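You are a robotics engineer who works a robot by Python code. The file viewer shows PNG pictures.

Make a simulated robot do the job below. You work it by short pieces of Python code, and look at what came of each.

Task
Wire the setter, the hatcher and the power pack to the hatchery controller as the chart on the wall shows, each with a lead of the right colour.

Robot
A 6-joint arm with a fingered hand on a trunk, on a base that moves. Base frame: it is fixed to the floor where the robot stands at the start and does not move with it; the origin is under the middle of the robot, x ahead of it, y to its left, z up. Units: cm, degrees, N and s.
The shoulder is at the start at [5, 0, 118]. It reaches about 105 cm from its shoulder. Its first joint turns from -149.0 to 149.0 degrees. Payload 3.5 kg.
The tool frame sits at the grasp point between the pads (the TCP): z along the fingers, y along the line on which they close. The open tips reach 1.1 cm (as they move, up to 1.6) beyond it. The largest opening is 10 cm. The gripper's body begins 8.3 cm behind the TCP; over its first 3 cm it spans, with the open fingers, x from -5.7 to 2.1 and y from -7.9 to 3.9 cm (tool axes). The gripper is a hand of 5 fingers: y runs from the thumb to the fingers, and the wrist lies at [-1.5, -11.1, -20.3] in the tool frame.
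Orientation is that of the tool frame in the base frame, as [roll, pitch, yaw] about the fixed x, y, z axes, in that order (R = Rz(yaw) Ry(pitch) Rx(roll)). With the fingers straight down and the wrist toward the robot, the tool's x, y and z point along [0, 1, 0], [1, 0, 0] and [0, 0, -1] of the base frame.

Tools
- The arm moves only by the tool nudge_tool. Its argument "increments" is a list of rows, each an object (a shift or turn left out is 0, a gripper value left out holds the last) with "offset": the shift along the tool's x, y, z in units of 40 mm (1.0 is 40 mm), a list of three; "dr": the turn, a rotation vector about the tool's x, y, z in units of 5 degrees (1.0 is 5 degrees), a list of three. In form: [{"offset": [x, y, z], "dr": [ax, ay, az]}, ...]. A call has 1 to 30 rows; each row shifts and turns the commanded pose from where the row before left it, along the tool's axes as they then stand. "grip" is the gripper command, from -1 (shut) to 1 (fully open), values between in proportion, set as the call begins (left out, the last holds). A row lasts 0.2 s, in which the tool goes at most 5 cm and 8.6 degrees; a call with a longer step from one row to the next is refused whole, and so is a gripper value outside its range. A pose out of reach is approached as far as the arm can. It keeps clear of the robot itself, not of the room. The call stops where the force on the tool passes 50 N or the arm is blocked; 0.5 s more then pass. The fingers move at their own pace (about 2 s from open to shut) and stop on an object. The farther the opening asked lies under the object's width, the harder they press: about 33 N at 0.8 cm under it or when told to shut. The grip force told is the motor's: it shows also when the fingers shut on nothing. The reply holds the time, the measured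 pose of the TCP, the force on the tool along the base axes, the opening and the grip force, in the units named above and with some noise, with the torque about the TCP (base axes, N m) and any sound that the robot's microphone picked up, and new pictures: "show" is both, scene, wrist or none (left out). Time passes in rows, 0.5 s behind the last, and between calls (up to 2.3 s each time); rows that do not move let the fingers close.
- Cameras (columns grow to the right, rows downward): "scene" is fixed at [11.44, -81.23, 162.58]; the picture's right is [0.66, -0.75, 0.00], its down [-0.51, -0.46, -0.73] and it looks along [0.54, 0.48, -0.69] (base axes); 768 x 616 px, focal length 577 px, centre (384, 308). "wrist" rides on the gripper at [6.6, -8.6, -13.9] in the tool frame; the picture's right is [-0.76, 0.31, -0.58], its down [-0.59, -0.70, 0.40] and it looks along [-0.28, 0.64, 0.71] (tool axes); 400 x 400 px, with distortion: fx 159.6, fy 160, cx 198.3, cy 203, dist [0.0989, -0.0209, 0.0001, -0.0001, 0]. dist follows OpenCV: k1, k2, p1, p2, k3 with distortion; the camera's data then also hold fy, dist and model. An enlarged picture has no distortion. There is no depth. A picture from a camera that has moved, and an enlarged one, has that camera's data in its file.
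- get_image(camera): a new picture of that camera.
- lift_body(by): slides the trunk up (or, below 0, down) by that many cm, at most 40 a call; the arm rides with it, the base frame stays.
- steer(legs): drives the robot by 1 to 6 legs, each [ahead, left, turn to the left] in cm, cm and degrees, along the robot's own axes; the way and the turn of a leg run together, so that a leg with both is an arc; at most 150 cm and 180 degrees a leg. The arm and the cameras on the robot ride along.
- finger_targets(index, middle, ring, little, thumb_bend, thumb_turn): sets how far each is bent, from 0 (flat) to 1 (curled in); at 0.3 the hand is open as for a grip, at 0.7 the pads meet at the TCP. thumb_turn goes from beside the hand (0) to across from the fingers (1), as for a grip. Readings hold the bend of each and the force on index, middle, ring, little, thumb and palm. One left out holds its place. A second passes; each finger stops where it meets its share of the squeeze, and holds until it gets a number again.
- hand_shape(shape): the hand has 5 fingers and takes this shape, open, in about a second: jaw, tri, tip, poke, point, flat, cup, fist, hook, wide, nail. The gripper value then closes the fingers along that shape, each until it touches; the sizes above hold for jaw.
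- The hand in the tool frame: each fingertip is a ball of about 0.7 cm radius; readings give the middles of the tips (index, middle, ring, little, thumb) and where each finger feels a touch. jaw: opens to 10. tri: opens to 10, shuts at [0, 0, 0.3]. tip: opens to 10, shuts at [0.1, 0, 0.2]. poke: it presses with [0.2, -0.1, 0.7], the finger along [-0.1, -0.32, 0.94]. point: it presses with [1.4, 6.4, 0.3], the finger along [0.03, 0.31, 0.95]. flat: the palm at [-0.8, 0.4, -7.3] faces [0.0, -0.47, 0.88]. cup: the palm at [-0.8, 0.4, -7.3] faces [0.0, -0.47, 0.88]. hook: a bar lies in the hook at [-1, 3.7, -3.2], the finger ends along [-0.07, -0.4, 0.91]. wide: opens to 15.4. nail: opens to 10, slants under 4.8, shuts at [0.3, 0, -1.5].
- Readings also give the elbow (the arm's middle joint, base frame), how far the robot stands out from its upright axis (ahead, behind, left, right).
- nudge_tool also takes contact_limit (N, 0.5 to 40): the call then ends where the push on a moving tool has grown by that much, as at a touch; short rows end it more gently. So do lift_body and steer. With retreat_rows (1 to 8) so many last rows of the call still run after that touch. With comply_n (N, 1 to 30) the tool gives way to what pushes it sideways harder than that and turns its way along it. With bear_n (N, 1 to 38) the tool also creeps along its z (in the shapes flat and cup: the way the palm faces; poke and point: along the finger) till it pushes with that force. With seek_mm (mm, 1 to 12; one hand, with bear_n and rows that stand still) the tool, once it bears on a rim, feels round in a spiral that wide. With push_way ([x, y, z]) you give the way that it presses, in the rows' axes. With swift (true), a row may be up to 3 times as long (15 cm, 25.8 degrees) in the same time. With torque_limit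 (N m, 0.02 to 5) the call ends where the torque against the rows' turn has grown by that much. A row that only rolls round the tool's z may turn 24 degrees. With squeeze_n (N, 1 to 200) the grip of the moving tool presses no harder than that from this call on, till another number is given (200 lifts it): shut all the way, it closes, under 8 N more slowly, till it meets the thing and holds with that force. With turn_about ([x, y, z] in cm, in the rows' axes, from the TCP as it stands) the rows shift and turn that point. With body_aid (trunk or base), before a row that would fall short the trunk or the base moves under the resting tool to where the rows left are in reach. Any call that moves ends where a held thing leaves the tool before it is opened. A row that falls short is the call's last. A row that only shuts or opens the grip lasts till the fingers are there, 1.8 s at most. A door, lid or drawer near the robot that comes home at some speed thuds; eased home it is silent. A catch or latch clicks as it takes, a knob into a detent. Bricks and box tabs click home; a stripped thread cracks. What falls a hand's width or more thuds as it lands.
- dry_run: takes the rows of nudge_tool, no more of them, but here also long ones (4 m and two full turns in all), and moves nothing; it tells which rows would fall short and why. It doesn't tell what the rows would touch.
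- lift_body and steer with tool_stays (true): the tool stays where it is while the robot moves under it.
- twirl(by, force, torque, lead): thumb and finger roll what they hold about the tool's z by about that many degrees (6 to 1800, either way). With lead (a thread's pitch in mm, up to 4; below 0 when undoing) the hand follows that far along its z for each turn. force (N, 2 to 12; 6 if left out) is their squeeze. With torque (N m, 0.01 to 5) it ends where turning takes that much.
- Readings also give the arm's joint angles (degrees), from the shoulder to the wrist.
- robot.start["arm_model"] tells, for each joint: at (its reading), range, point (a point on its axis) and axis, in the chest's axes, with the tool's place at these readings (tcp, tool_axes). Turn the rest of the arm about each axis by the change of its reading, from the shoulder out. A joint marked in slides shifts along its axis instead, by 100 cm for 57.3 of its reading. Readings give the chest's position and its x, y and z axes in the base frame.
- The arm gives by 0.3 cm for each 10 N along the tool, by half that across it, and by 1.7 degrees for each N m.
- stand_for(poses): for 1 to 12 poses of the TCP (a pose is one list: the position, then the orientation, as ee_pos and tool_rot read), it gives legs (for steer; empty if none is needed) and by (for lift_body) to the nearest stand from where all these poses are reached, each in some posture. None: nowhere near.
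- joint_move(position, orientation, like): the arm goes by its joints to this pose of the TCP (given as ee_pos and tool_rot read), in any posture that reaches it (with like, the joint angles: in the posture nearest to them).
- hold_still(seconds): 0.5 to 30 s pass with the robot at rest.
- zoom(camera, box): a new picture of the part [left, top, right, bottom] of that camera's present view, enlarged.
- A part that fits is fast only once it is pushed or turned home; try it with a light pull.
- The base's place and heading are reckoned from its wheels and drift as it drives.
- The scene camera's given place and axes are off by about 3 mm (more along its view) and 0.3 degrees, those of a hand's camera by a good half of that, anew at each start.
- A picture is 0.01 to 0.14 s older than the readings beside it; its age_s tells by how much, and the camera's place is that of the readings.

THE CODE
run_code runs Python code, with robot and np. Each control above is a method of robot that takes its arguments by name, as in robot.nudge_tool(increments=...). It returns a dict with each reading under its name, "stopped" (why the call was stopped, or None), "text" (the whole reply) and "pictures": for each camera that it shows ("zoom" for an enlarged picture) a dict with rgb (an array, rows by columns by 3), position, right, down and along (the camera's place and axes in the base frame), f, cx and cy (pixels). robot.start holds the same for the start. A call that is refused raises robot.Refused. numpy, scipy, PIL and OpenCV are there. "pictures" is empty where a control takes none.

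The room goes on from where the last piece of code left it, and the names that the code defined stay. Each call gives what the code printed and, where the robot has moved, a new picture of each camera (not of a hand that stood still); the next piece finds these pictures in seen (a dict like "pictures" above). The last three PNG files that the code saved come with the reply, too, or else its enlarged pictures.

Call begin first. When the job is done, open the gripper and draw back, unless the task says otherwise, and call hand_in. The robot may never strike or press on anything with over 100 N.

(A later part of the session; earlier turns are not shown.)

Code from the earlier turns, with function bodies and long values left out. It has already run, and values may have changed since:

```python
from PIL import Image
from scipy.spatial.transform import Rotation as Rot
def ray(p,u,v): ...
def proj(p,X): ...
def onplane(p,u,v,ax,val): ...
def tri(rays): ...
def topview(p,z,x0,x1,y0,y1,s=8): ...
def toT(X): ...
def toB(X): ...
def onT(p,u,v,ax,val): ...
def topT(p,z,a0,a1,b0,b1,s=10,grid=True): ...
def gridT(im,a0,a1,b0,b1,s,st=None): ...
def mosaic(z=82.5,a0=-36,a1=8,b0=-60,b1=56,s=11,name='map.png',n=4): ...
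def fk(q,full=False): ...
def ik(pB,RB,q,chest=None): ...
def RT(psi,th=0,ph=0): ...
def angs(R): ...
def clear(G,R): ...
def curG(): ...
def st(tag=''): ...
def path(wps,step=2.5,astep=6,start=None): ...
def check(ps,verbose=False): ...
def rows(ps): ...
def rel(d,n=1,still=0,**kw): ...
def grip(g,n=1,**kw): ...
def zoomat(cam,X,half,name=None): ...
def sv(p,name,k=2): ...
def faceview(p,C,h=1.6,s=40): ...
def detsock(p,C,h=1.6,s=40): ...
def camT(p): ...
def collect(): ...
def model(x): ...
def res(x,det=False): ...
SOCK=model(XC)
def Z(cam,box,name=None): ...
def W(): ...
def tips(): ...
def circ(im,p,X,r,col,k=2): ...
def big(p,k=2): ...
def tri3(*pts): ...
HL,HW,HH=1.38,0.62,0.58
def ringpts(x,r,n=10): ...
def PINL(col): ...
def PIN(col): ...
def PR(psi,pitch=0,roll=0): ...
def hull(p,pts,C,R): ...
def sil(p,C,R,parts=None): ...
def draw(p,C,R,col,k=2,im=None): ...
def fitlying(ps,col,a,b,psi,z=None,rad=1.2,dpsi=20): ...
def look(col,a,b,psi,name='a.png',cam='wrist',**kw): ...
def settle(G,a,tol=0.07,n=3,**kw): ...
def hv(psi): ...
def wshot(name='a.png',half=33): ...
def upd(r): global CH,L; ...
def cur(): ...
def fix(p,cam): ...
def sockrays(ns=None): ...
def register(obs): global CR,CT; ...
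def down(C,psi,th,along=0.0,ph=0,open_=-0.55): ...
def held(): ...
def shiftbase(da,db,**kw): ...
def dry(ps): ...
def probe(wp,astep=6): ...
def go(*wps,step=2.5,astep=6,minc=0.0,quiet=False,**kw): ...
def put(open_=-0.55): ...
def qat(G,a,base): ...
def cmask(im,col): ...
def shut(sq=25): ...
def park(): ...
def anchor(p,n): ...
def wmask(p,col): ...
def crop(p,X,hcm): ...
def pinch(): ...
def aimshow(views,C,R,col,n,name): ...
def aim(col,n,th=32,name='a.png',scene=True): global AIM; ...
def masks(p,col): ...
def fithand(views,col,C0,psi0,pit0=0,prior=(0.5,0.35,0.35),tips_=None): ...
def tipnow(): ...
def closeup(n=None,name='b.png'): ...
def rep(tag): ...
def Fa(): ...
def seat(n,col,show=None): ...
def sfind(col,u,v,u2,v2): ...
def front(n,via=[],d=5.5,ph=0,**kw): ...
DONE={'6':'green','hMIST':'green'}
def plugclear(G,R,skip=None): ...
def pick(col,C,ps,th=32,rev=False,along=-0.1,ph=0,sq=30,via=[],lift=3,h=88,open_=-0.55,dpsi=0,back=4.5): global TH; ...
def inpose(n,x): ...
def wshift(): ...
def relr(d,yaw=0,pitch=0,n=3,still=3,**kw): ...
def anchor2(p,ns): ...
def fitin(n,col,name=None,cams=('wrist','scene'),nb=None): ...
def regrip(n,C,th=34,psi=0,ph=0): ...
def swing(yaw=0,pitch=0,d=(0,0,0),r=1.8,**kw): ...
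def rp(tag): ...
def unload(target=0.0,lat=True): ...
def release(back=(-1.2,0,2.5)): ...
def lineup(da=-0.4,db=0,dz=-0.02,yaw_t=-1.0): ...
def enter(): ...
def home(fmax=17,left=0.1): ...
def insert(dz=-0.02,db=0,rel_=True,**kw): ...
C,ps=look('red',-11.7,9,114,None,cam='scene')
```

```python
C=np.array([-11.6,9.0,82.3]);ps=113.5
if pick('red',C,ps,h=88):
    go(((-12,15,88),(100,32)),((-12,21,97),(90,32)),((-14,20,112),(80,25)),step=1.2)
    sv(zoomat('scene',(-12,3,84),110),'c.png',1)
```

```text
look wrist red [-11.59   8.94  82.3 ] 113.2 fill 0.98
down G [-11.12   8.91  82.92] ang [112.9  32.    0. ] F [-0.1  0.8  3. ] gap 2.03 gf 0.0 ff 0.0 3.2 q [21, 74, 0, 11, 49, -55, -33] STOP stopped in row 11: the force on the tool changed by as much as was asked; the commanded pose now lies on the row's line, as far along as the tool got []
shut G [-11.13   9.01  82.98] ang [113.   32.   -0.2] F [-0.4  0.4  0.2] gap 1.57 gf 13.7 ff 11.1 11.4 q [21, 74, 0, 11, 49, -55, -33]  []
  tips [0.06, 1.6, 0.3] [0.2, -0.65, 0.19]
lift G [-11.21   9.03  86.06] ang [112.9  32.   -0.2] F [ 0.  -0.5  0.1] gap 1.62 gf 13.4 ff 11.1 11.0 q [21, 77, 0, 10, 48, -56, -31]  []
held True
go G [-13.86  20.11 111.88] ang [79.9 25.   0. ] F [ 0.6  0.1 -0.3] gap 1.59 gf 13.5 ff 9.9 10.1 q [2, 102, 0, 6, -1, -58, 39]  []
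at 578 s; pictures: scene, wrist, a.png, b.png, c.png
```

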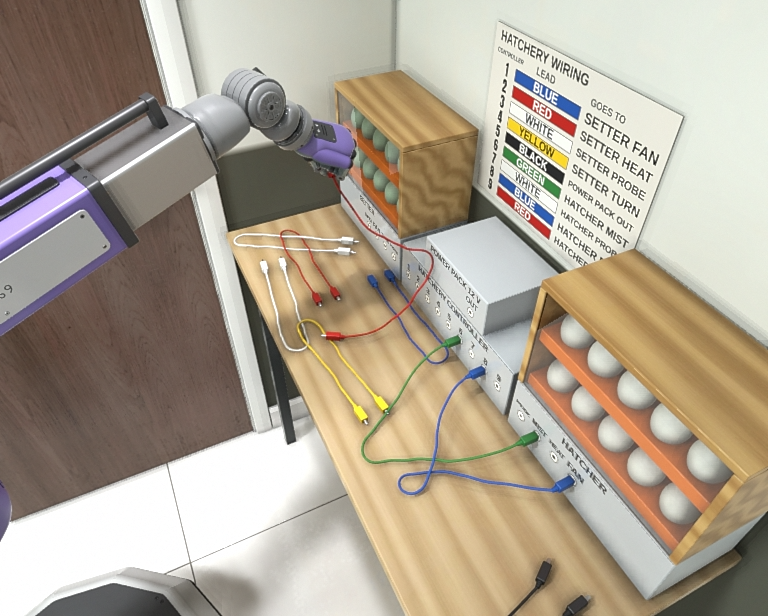

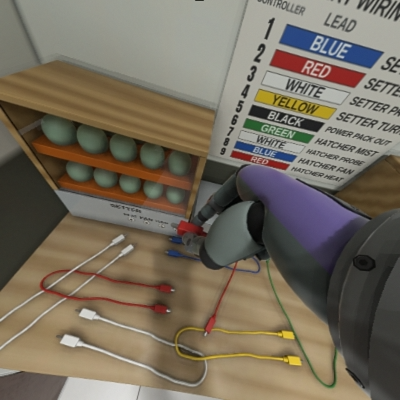

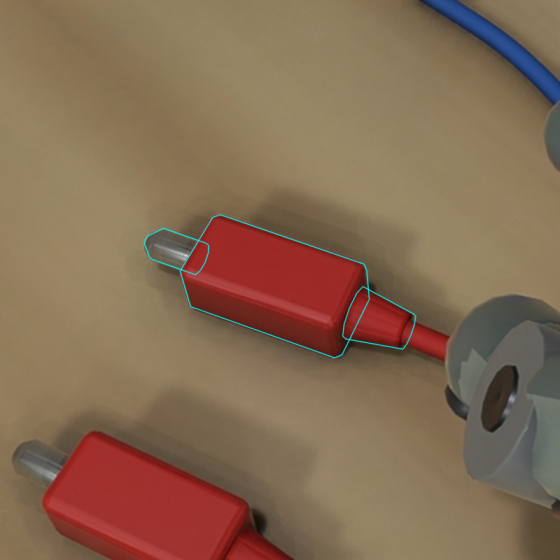

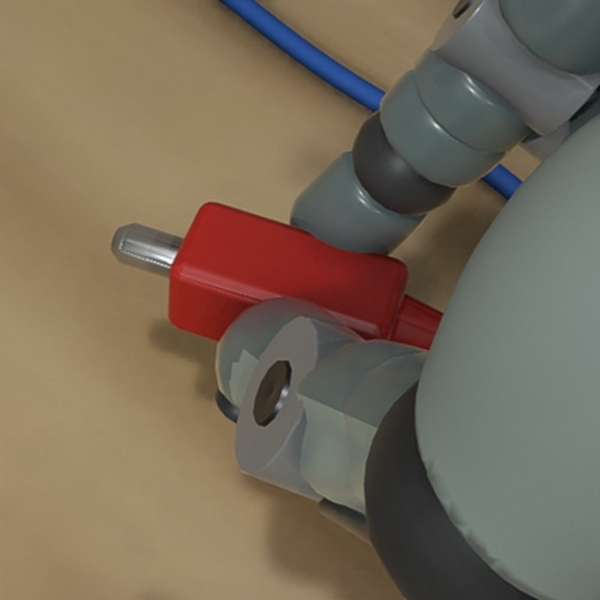

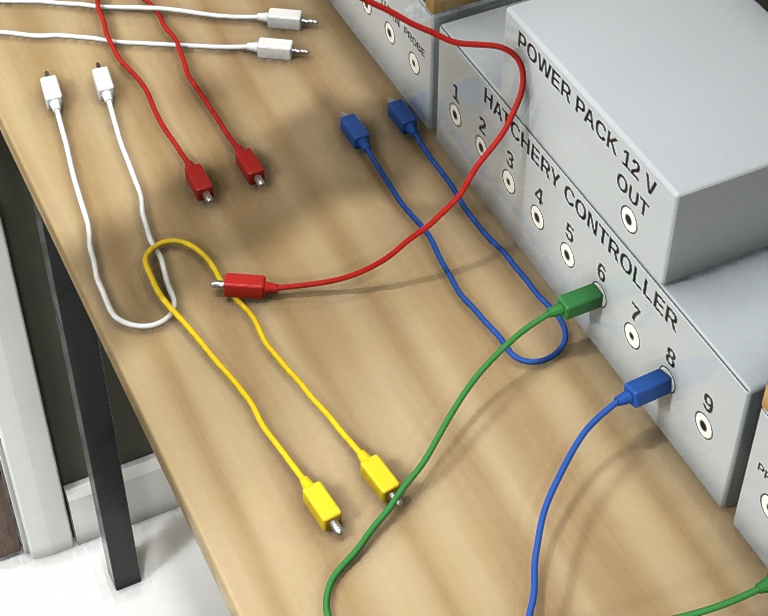

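```python
go(((-10,10,118),(50,25)),((-8,-2,116),(10,28)),step=1.2,astep=3)
pw=W();Image.fromarray(topT(pw,82.5,-32,3,-25,25,16)).save('a.png')
```

```text
go G [ -7.95  -2.17 116.09] ang [ 9.8 27.6 -0.2] F [ 1.   0.3 -0.2] gap 1.59 gf 13.6 ff 10.0 10.1 q [9, 104, 0, 9, -40, -82, 102]  []
at 583 s; pictures: scene, wrist, a.png
```

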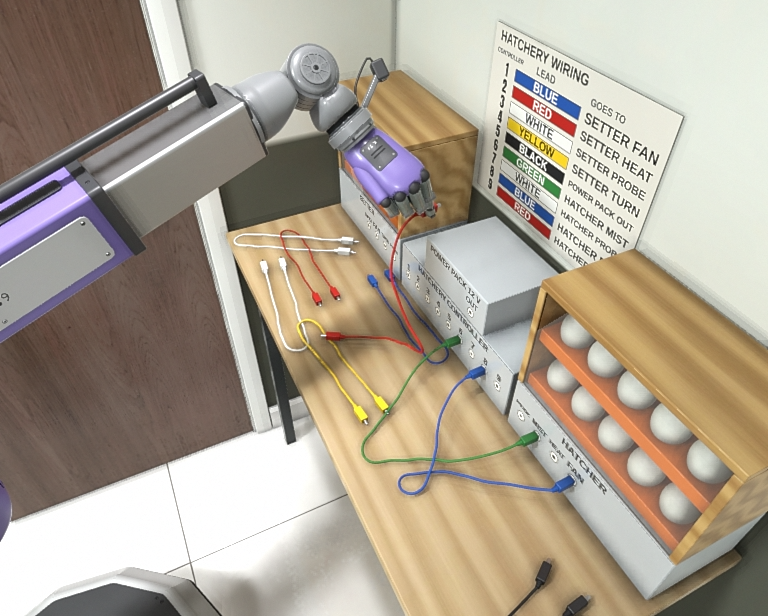

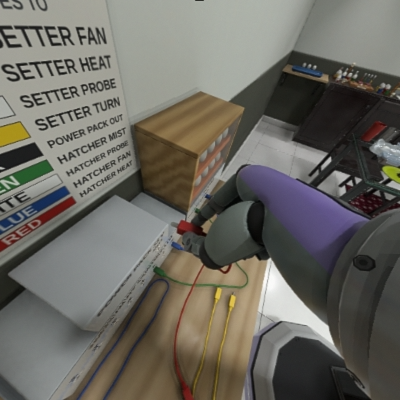

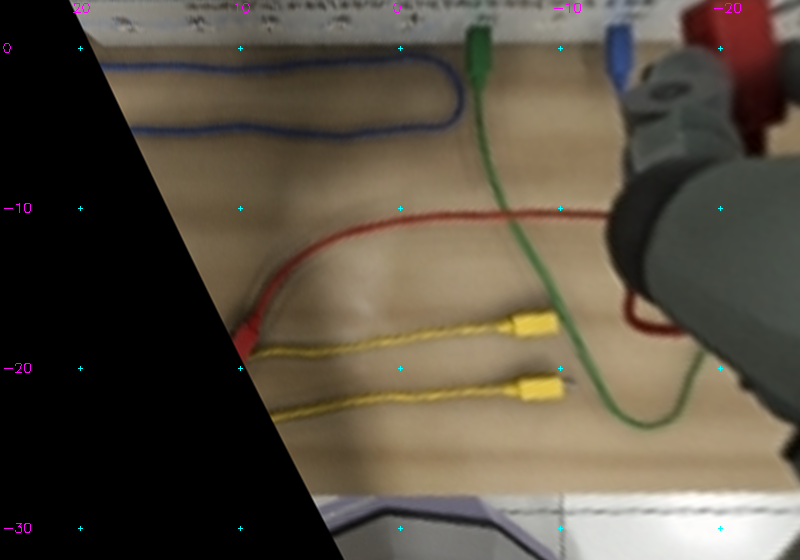

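```python
go(((-8,-22,118),(5,28)),((-10,-20,103),(0,30)),((-8,-16,92),(0,32)),step=1.2,astep=3)
front('9');aim('red','9',th=TH,name='c.png')
```

```text
go G [ -8.23 -15.75  91.85] ang [-0.  32.2  0.4] F [-0.4 -0.9  0. ] gap 1.59 gf 13.5 ff 9.8 10.0 q [19, 81, 0, 8, -45, -61, 120]  []
go G [ -5.01 -15.62  87.23] ang [ 0.1 31.7 -0.1] F [-0.1 -0.8 -0.4] gap 1.59 gf 13.8 ff 10.0 10.0 q [19, 78, 0, 10, -47, -59, 123]  []
aim 9 anchors [0.   0.28 0.07] [ 0.   -0.02  0.02] C-pinch [ 0.3  -0.05 -0.64] ang [-1.9  2.6 -0.3] tip-sock [-2.43 -0.07  0.39]
at 594 s; pictures: scene, wrist, c.png
```

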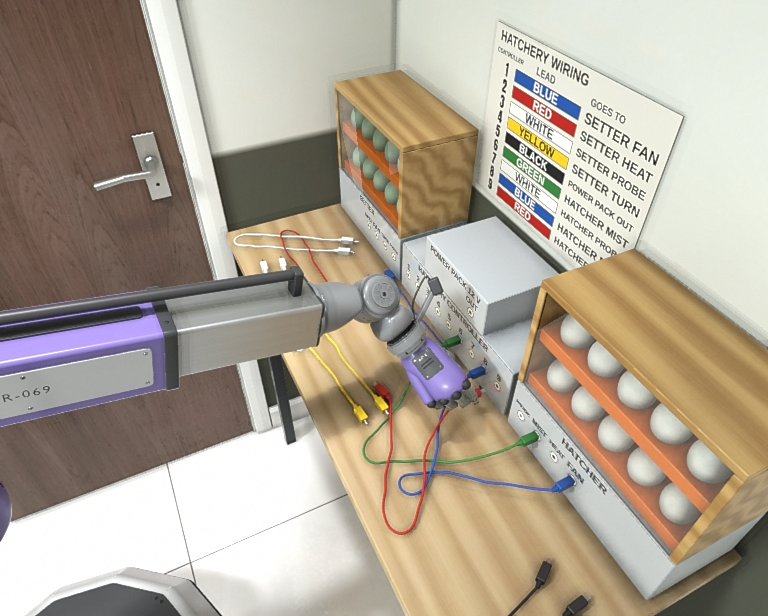

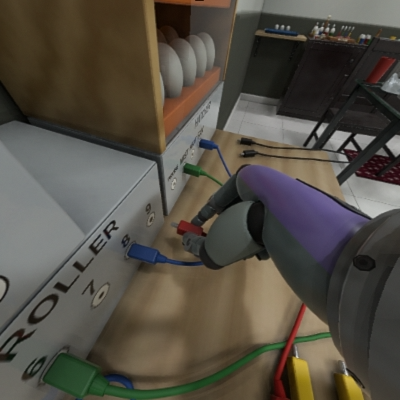

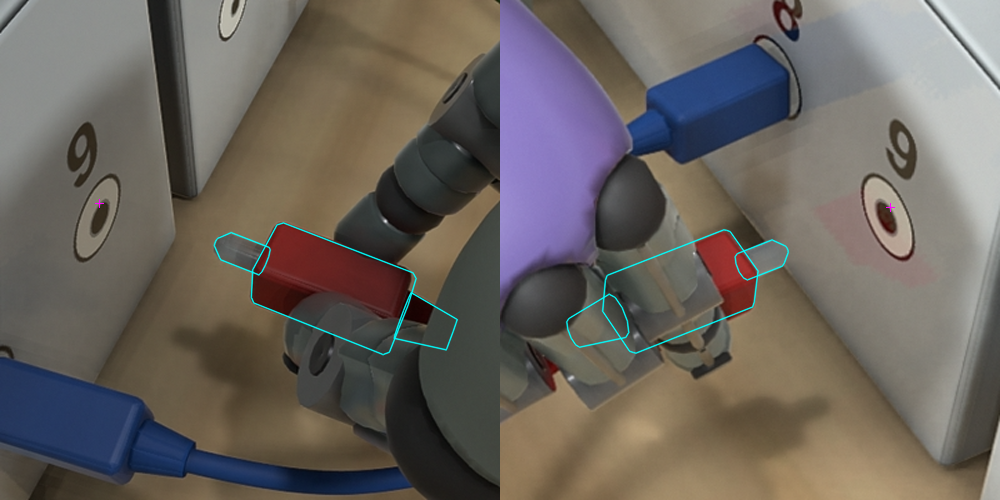

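```python
insert()
go(((-10,-20,95),(10,32)),((-18,-14,90),(70,30)),quiet=True)
p=zoomat('wrist',(-16,-5,82.3),50);sv(p,'a.png')
```

```text
enter tip [ 0.41 -0.07 -0.19] F [-5.7  0.3  1.1] ff 25.2 25.6 tips [0.09, 1.24, 0.31] [0.13, -0.77, 0.17]  []
  d 0.38 F [-9.2 -0.4  0.7] tx -0.01
  d 0.51 F [-10.5  -0.7   1.2] tx -0.01
  d 0.94 F [-11.3  -1.    2.2] tx 0.09
  d 0.95 F [-13.1  -1.9   3. ] tx 0.09
  d 1.16 F [-15.7   0.5   3.8] tx -0.09
  d 1.40 F [-15.3   1.5   3.4] tx -0.26
  d 1.56 F [-17.5  -1.    4.7] tx -0.39
pull G-S [-1.45  0.59  0.55] F [3.4 0.5 1.7] M [-0.01 -0.   -0.02] ff 26.0 26.7 tips [0.04, 1.53, 0.3] [-0.18, -0.7, 0.08] 
back G-S [-1.21  0.42  0.69] F [-7.2 -0.2  1.8] M [ 0.01  0.04 -0.1 ] ff 26.3 26.9 tips [0.11, 1.62, 0.33] [-0.4, -0.48, 0.09] 
seat 9 red gap 0.04 side -0.08 roll 3
at 629 s; pictures: scene, wrist, b.png, a.png
```

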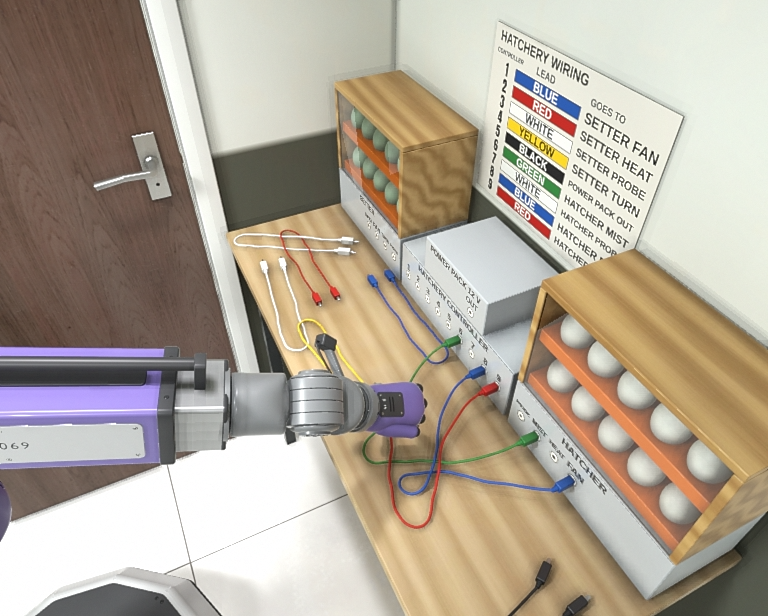

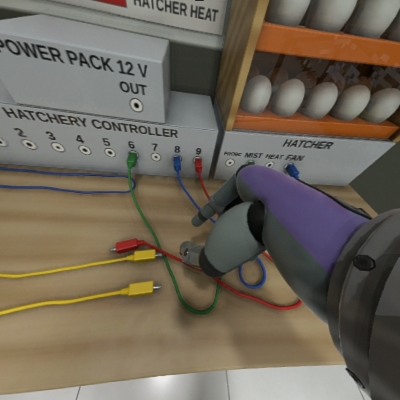

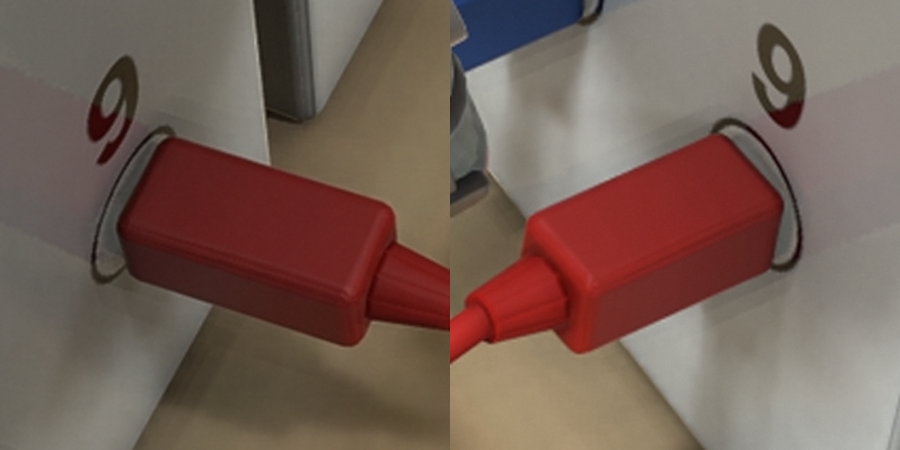

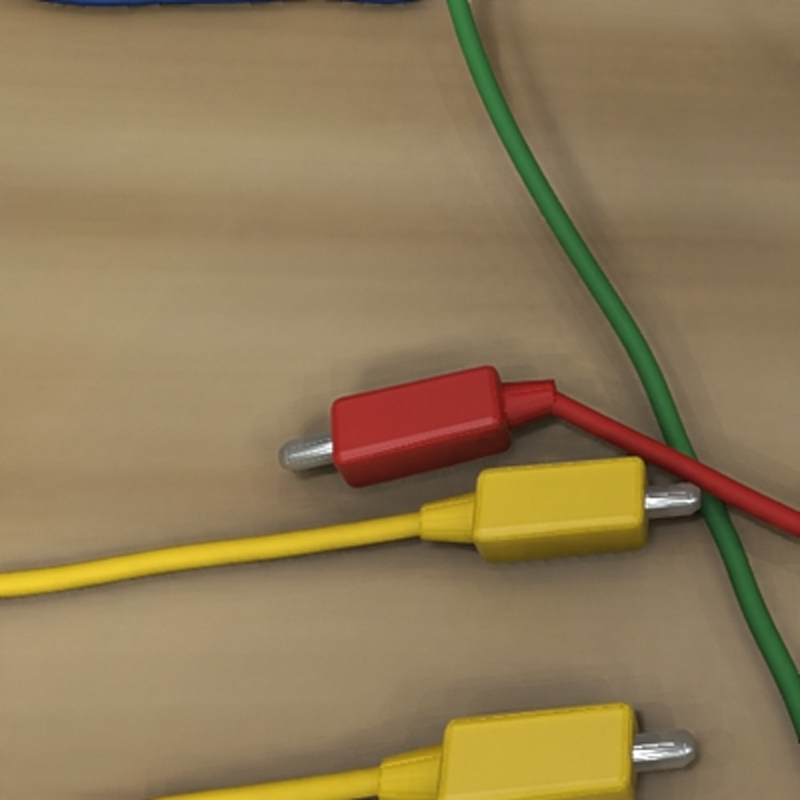

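```python
X=onT(p,420/2,425/2,2,82.3);print(X)
go(((X[0]+0.3,X[1]-4.5,88),(100,32)),quiet=True)
C,ps=look('red',X[0],X[1],102,'a.png')
down(C+hv(ps-90)*0.3,ps,32,along=0.1,open_=-0.57);wshot('b.png')
```

```text
[-16.4   -5.58  82.3 ]
look wrist red [-16.14  -5.88  82.3 ] 105.5 fill 0.97
down G [-15.57  -5.78  83.31] ang [105.5  32.1   0.3] F [-0.4 -0.9  0.3] gap 2.05 gf 0.0 ff 0.0 0.2 q [34, 73, 0, 8, 50, -58, -38] STOP stopped in row 5: the force on the tool changed by as much as was asked; the commanded pose now lies on the row's line, as far along as the tool got []
at 634 s; pictures: scene, wrist, a.png, b.png
```

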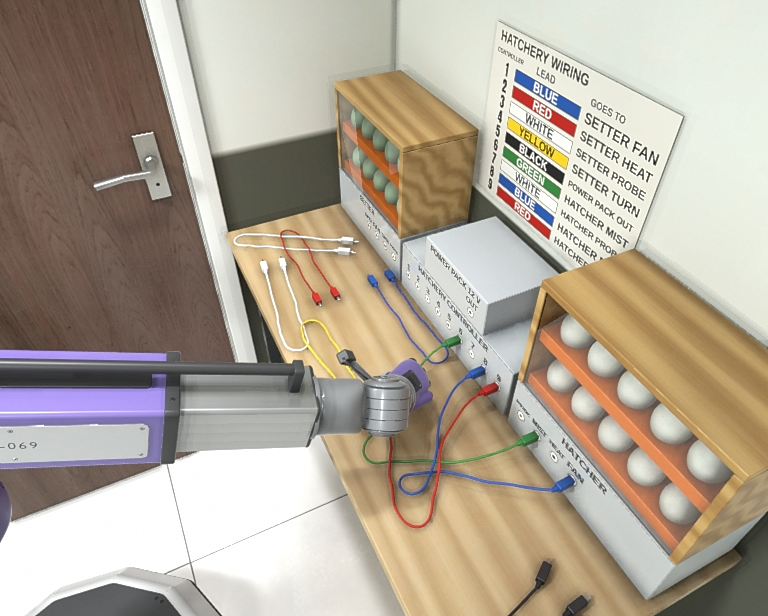

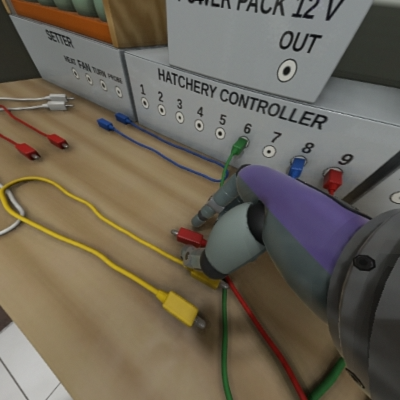

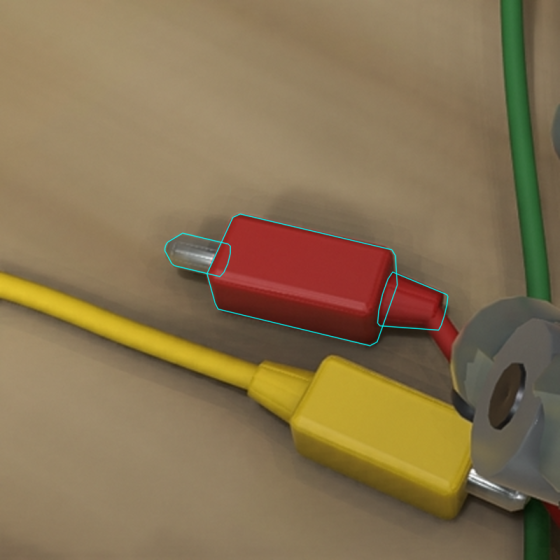

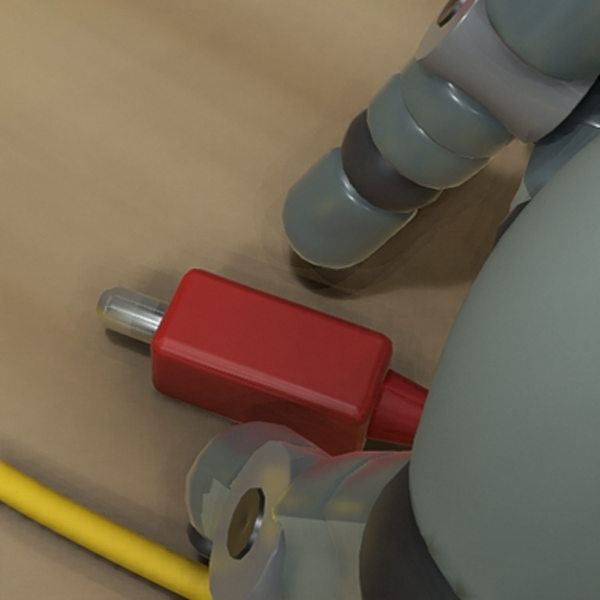

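```python
rel(hv(ps-90)*0.8+hv(ps)*0.1,n=4)
rel((0,0,-0.7),n=7,contact_limit=4.5);st('down');wshot('a.png')
if curG()[0][2]<83.15:
    TH=curG()[1][1];shut(30);rel((0,0,3),n=6);st('lift');print(held());wshot('b.png')
```

```text
down G [-14.81  -5.27  82.93] ang [105.4  32.1   0.2] F [-0.3  0.9  0.7] gap 2.19 gf 0.0 ff 0.0 0.1 q [34, 73, 0, 8, 50, -58, -38] STOP stopped in row 7: the force on the tool changed by as much as was asked; the commanded pose now lies on the row's line, as far along as the tool got []
shut G [-14.8   -5.29  82.93] ang [105.4  32.1   0.2] F [-0.2 -0.2  0.2] gap 1.75 gf 13.4 ff 10.5 10.4 q [34, 73, 0, 8, 50, -58, -38]  []
  tips [0.12, 1.63, 0.27] [-0.01, -0.71, 0.16]
lift G [-14.93  -5.41  86.  ] ang [105.4  32.1   0.2] F [-0.7  0.1  0.5] gap 1.74 gf 13.8 ff 9.9 9.9 q [34, 76, 0, 8, 49, -60, -35]  []
True
at 642 s; pictures: scene, wrist, a.png, b.png
```

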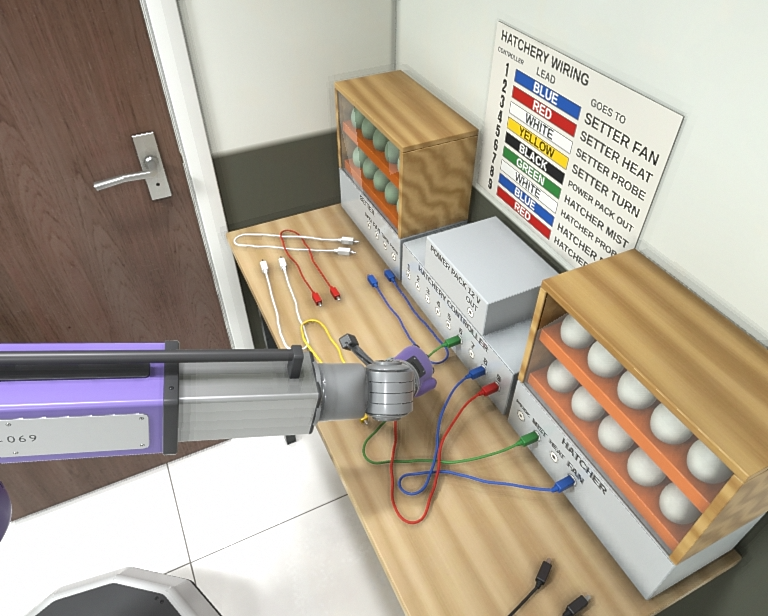

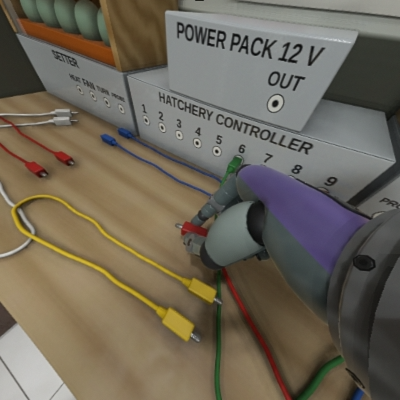

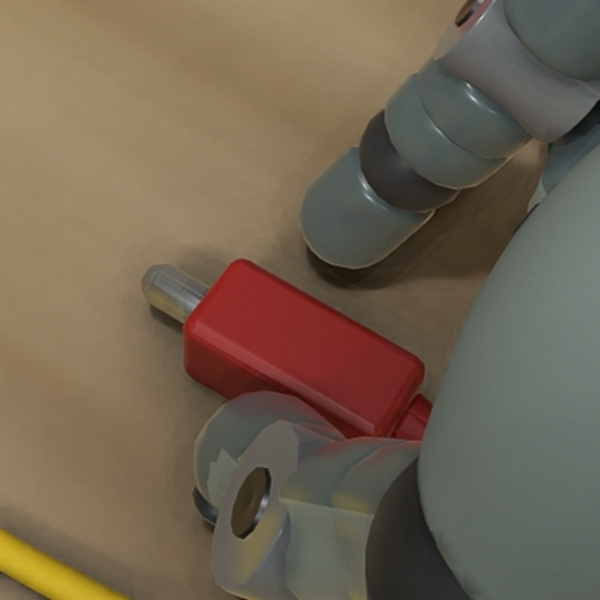

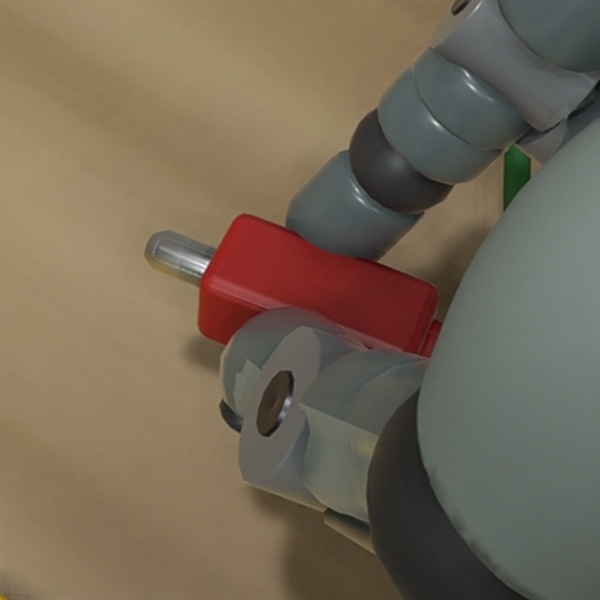

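```python
front('hHEAT',via=[((-13,-8,94),(80,32)),((-10,-20,96),(35,32)),((-7,-31,92),(0,32))],d=5.3)
aim('red','hHEAT',th=TH,name='c.png')
```

```text
go G [ -4.63 -30.72  87.22] ang [ 0.3 32.3 -0.3] F [-0.8  0.6  0.2] gap 1.43 gf 12.6 ff 9.9 9.9 q [33, 78, 0, 11, -44, -49, 112]  []
aim hHEAT anchors [ 0.   -0.14 -0.51] [ 0.    0.02 -0.02] C-pinch [ 0.05 -0.21 -0.78] ang [-2.6  0.5 -0.4] tip-sock [-2.52 -0.24  0.21]
at 650 s; pictures: scene, wrist, c.png
```

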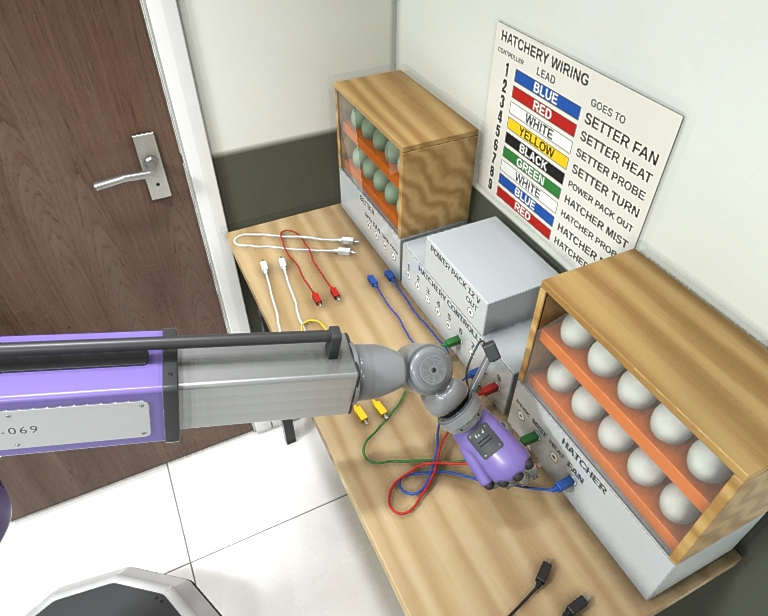

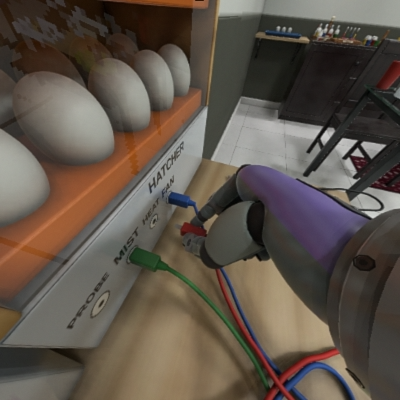

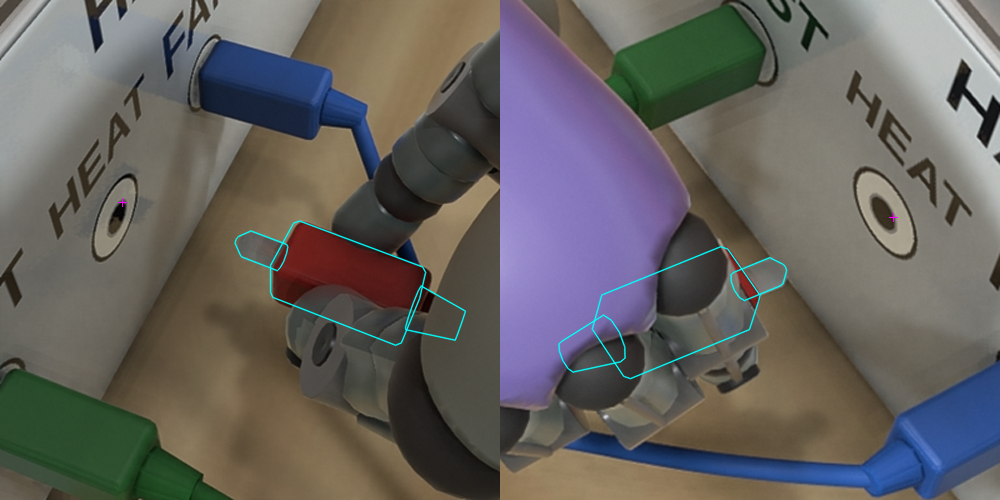

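```python
insert()
park();mosaic();
```

```text
enter tip [ 0.18 -0.01  0.08] F [-4.  -1.7  0.1] ff 26.2 24.1 tips [0.08, 1.28, 0.31] [0.04, -0.82, 0.31]  []
  d 0.42 F [-8.4 -3.2  1.4] tx -0.04
  d 0.67 F [-10.4  -2.8   1.4] tx -0.02
  d 0.60 F [-12.2  -3.6   2.2] tx -0.24
  d 0.96 F [-9.7 -4.   2. ] tx -0.24
  d 1.12 F [-13.7  -3.1   4.6] tx -0.22
  d 1.15 F [-17.5  -3.5   1.8] tx -0.22
pull G-S [-1.55  0.4   0.69] F [3.3 0.2 0.7] M [-0.02 -0.04  0.04] ff 25.1 25.7 tips [0.14, 1.3, 0.31] [0.22, -0.78, 0.3] 
back G-S [-1.41  0.36  0.82] F [-8.1 -1.  -1.2] M [-0.    0.03 -0.06] ff 26.9 25.9 tips [0.09, 1.39, 0.27] [-0.03, -0.76, 0.21] 
seat hHEAT red gap 0.01 side 0.04 roll 2
at 694 s; pictures: scene, wrist, b.png, map.png
```

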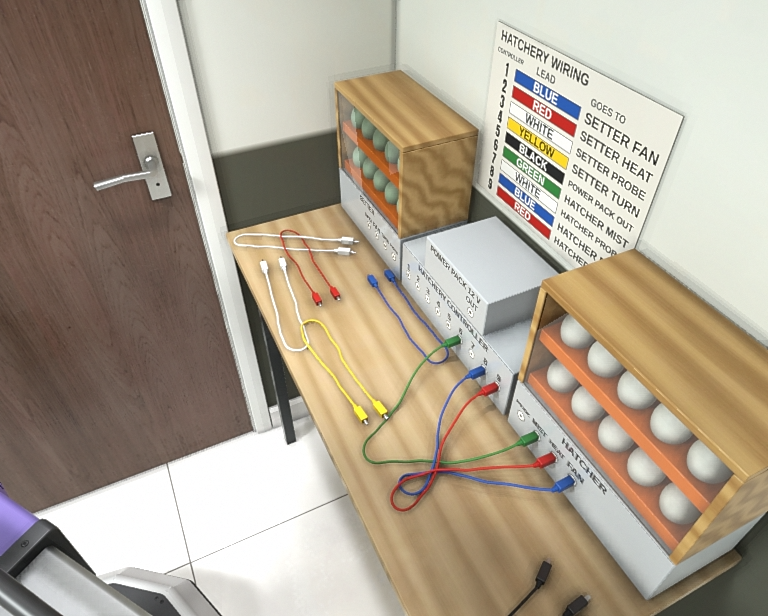

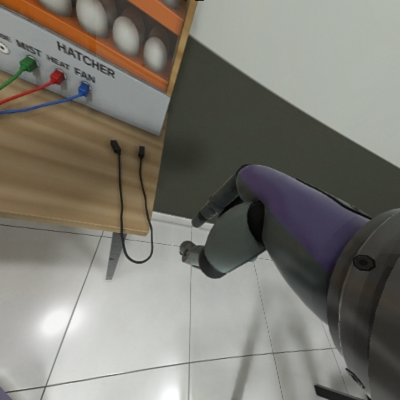

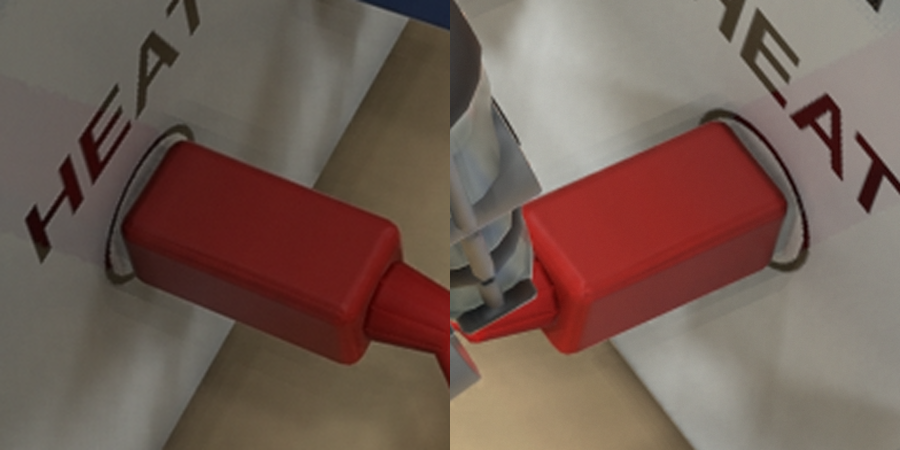

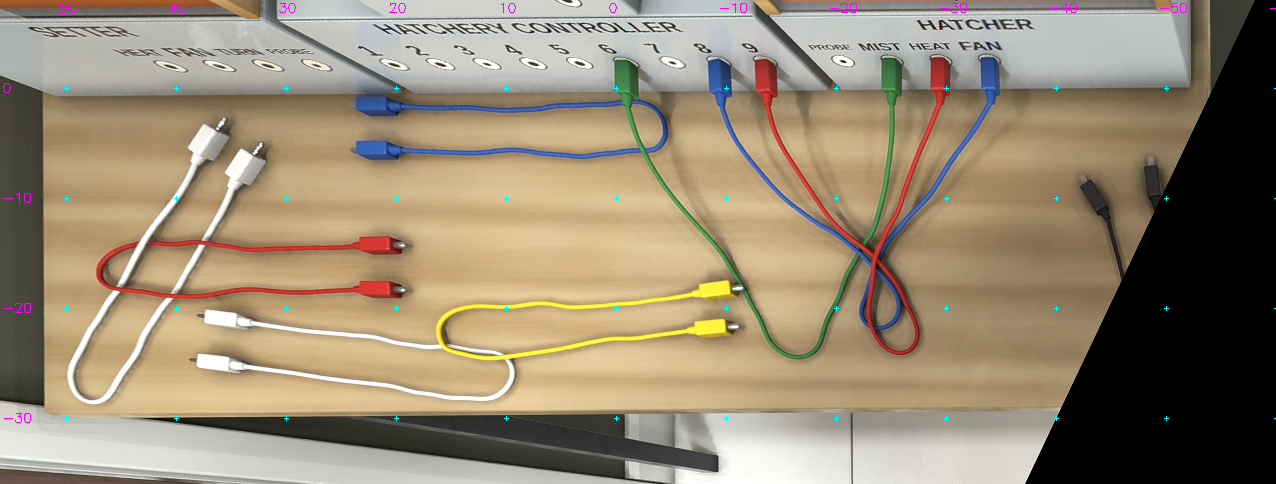

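```python
look('white',-21,35.5,82,'b.png',cam='scene')
go(((-20,-45,97),(70,10)),((-16,-10,97),(80,25)),((-19,20,92),(82,32)),((-22.3,31,88),(82,32)),quiet=True)
C,ps=look('white',-21,35.5,82,'a.png')
```

```text
look scene white [-20.94  35.6   82.3 ] 81.9 fill 0.95
look wrist white [-20.63  35.68  82.3 ] 82.1 fill 0.98
at 704 s; pictures: scene, wrist, b.png, a.png
```

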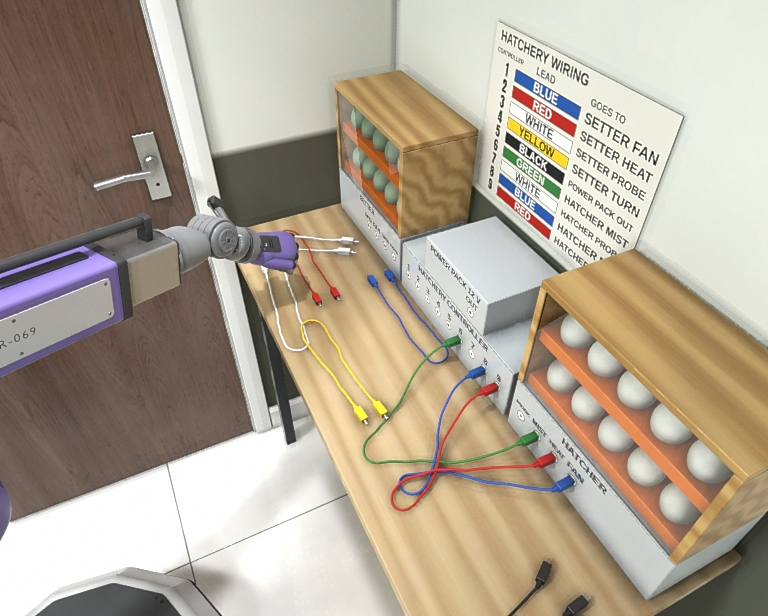

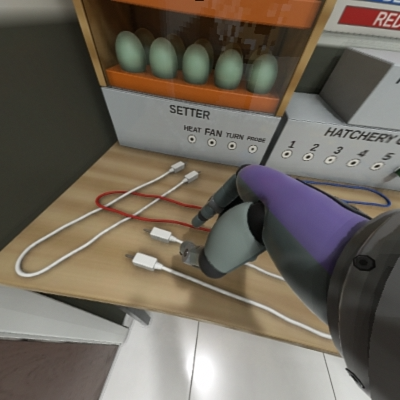

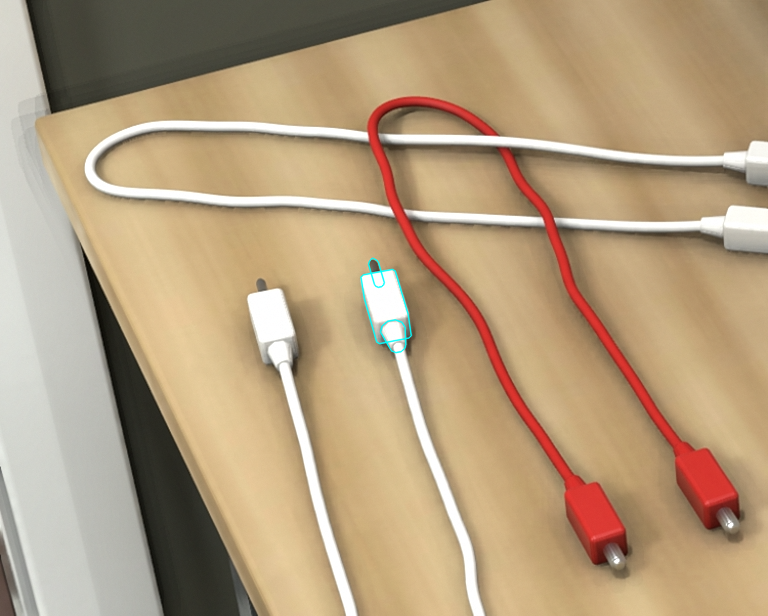

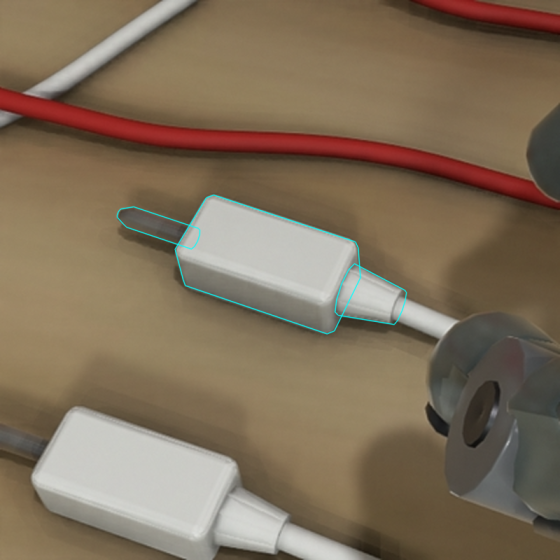

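```python
down(C+hv(ps+90)*0.3,ps,32,along=-0.1,open_=-0.6);wshot('a.png')
if curG()[0][2]<83.2:
    TH=curG()[1][1];shut(30);rel((0,0,3),n=6);st('lift');print(held());wshot('b.png')
    if held():
        go(((-20,41,88),(85,32)),((-19,42,98),(85,30)),((-18,36,114),(80,25)),step=1.2)
        sv(zoomat('scene',(-20,22,84),100),'c.png',1)
```

```text
down G [-20.81  35.72  83.12] ang [81.8 32.3  0.3] F [-0.9  0.1  2.2] gap 1.82 gf 0.0 ff 0.1 2.4 q [-12, 73, 0, 7, -13, -26, 63] STOP stopped in row 10: the force on the tool changed by as much as was asked; the commanded pose now lies on the row's line, as far along as the tool got []
shut G [-20.74  35.7   82.89] ang [81.8 32.2  0.2] F [-0.1 -0.4 -0.3] gap 2.03 gf 13.9 ff 9.4 9.5 q [-12, 72, 0, 8, -13, -26, 64]  []
  tips [0.17, 1.25, 0.24] [0.18, -0.88, 0.14]
lift G [-20.71  35.83  85.97] ang [81.8 32.2  0.2] F [ 0.1 -0.8  0. ] gap 2.03 gf 13.1 ff 8.9 8.8 q [-12, 75, 0, 7, -12, -29, 62]  []
True
go G [-18.07  36.   114.05] ang [80.3 25.1  0. ] F [-0.1  0.4  0.2] gap 1.86 gf 13.0 ff 9.1 8.9 q [-13, 103, 0, 9, -13, -61, 56]  []
at 721 s; pictures: scene, wrist, a.png, b.png, c.png
```

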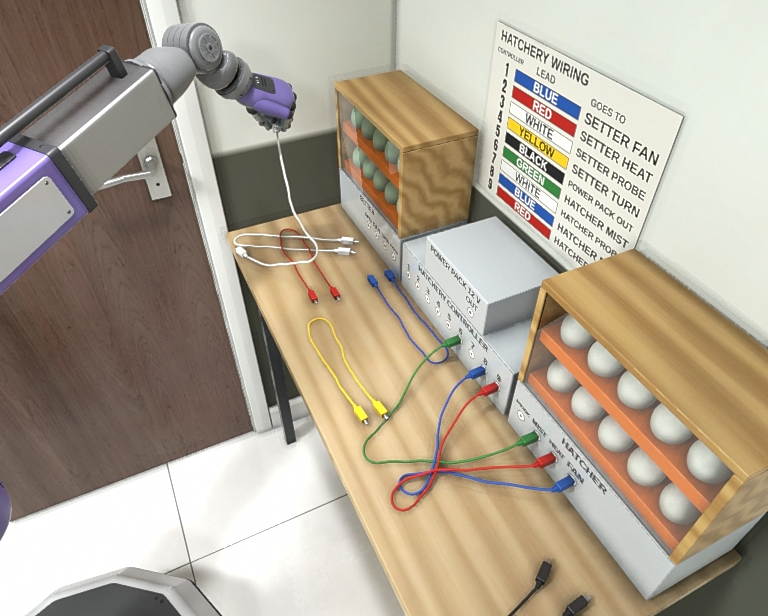

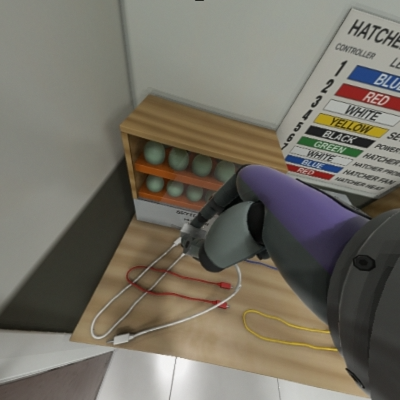

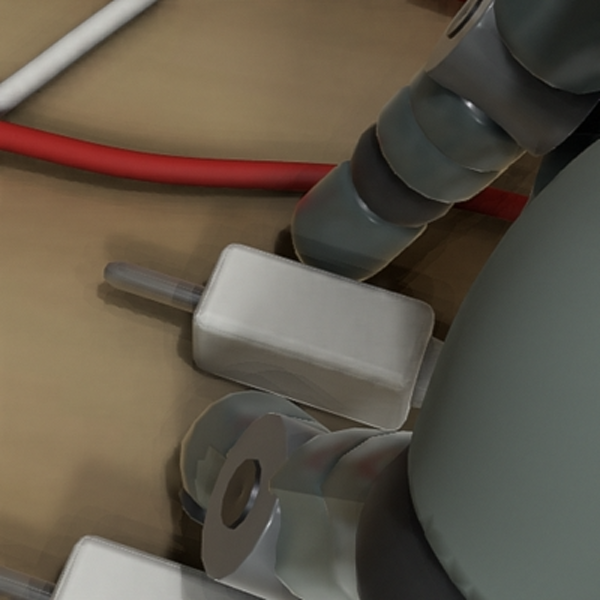

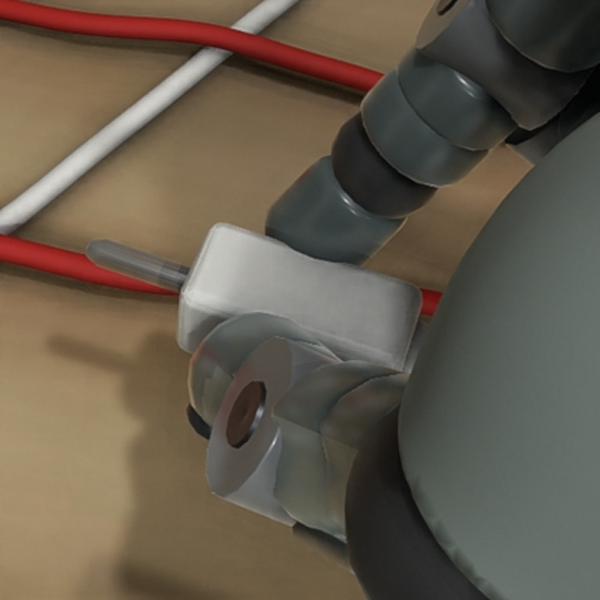

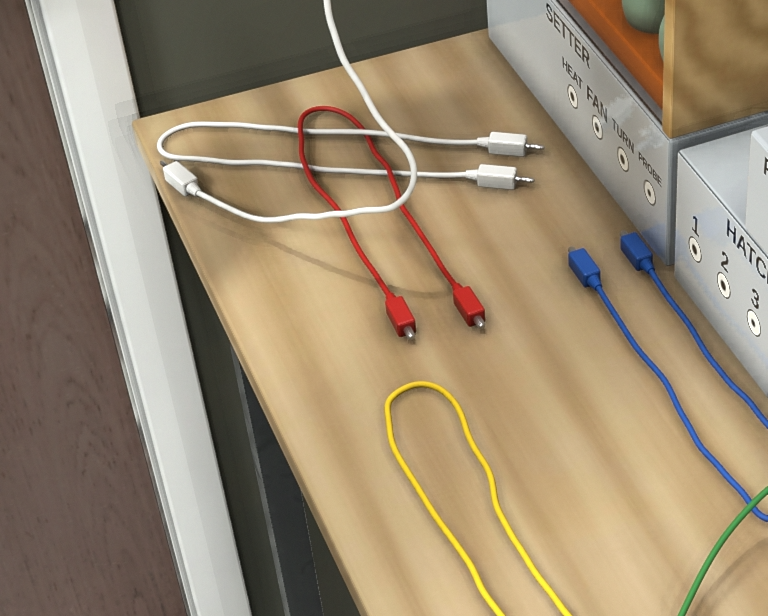

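```python
go(((-10,30,122),(75,35)),((-10,26,136),(75,38)),step=1.2)
upd(robot.hold_still(seconds=1.5))
sv(zoomat('scene',(-15,22,90),110),'c.png',1)
```

```text
go G [ -9.99  25.63 135.72] ang [74.8 37.8  0.2] F [1.2 0.4 0.6] gap 0.93 gf 13.5 ff 9.9 9.8 q [0, 118, 0, 12, 1, -68, 51]  []
at 730 s; pictures: scene, wrist, c.png
```

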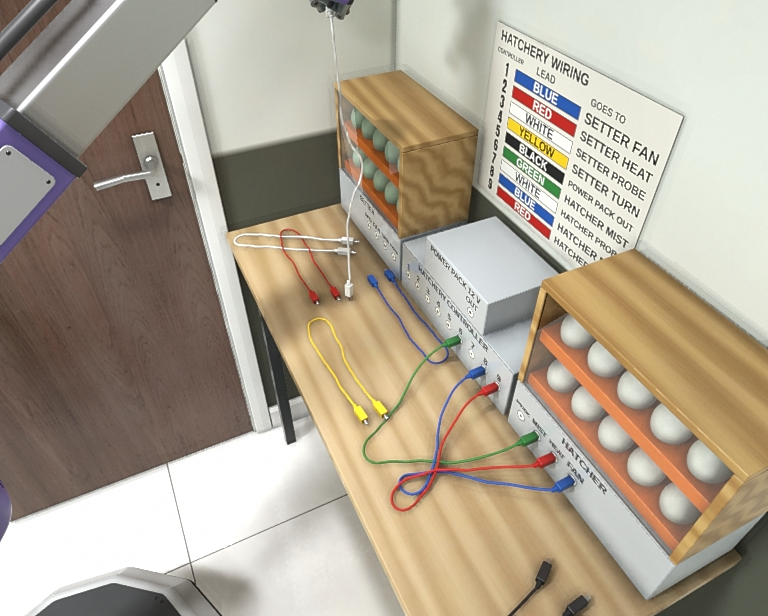

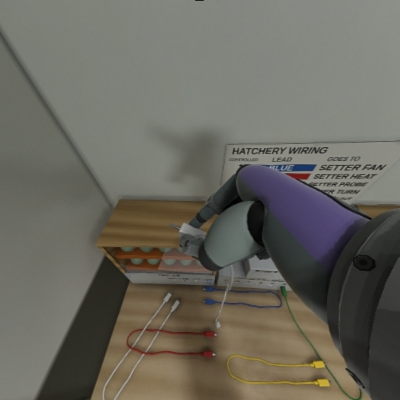

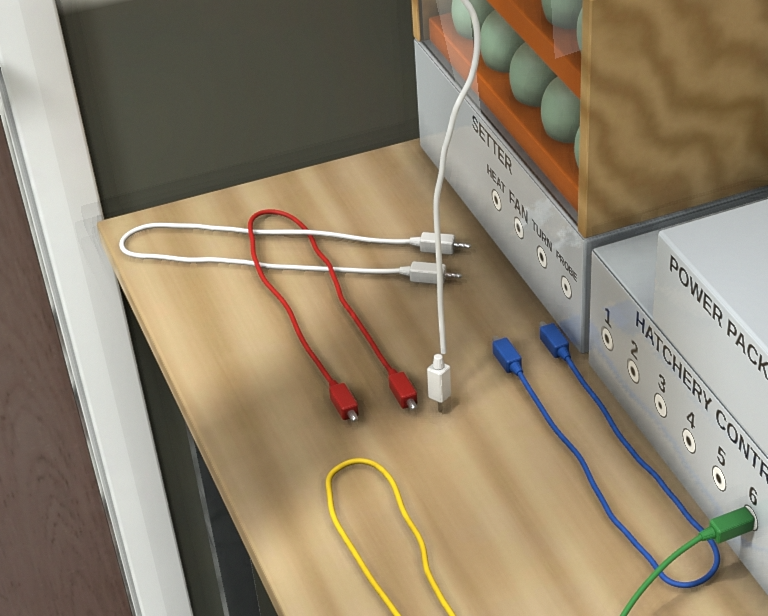

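```python
go(((-10,15,136.5),(70,38)),step=1)
upd(robot.hold_still(seconds=1))
go(((-13,7,128),(55,36)),((-16,-1,113),(30,32)),((-11,-7,97),(5,32)),step=1.2,astep=3)
front('7',via=[((-7,-7.7,91),(0,32))])
p=aim('white','7',th=TH,name='c.png')
```

```text
go G [-10.04  15.31 136.74] ang [70.1 38.2  0.2] F [ 0.7 -0.   0.4] gap 0.89 gf 12.9 ff 9.9 9.9 q [9, 121, 0, 11, 5, -70, 48]  []
go G [-10.88  -7.12  96.97] ang [ 5.  32.4 -0.1] F [0.1 0.7 0.1] gap 0.89 gf 13.4 ff 10.1 10.1 q [12, 86, 0, 6, -45, -66, 119]  []
go G [-5.41 -7.59 86.89] ang [ 0.  31.9 -0.2] F [0.6 0.  0. ] gap 0.72 gf 12.9 ff 9.8 9.8 q [12, 78, 0, 10, -48, -64, 128]  []
aim 7 anchors [ 0.    0.06 -0.24] [ 0.  0. -0.] C-pinch [ 0.07 -0.19 -0.68] ang [-3.7  5.8  0.8] tip-sock [-2.61 -0.06  0.22]
at 747 s; pictures: scene, wrist, c.png
```

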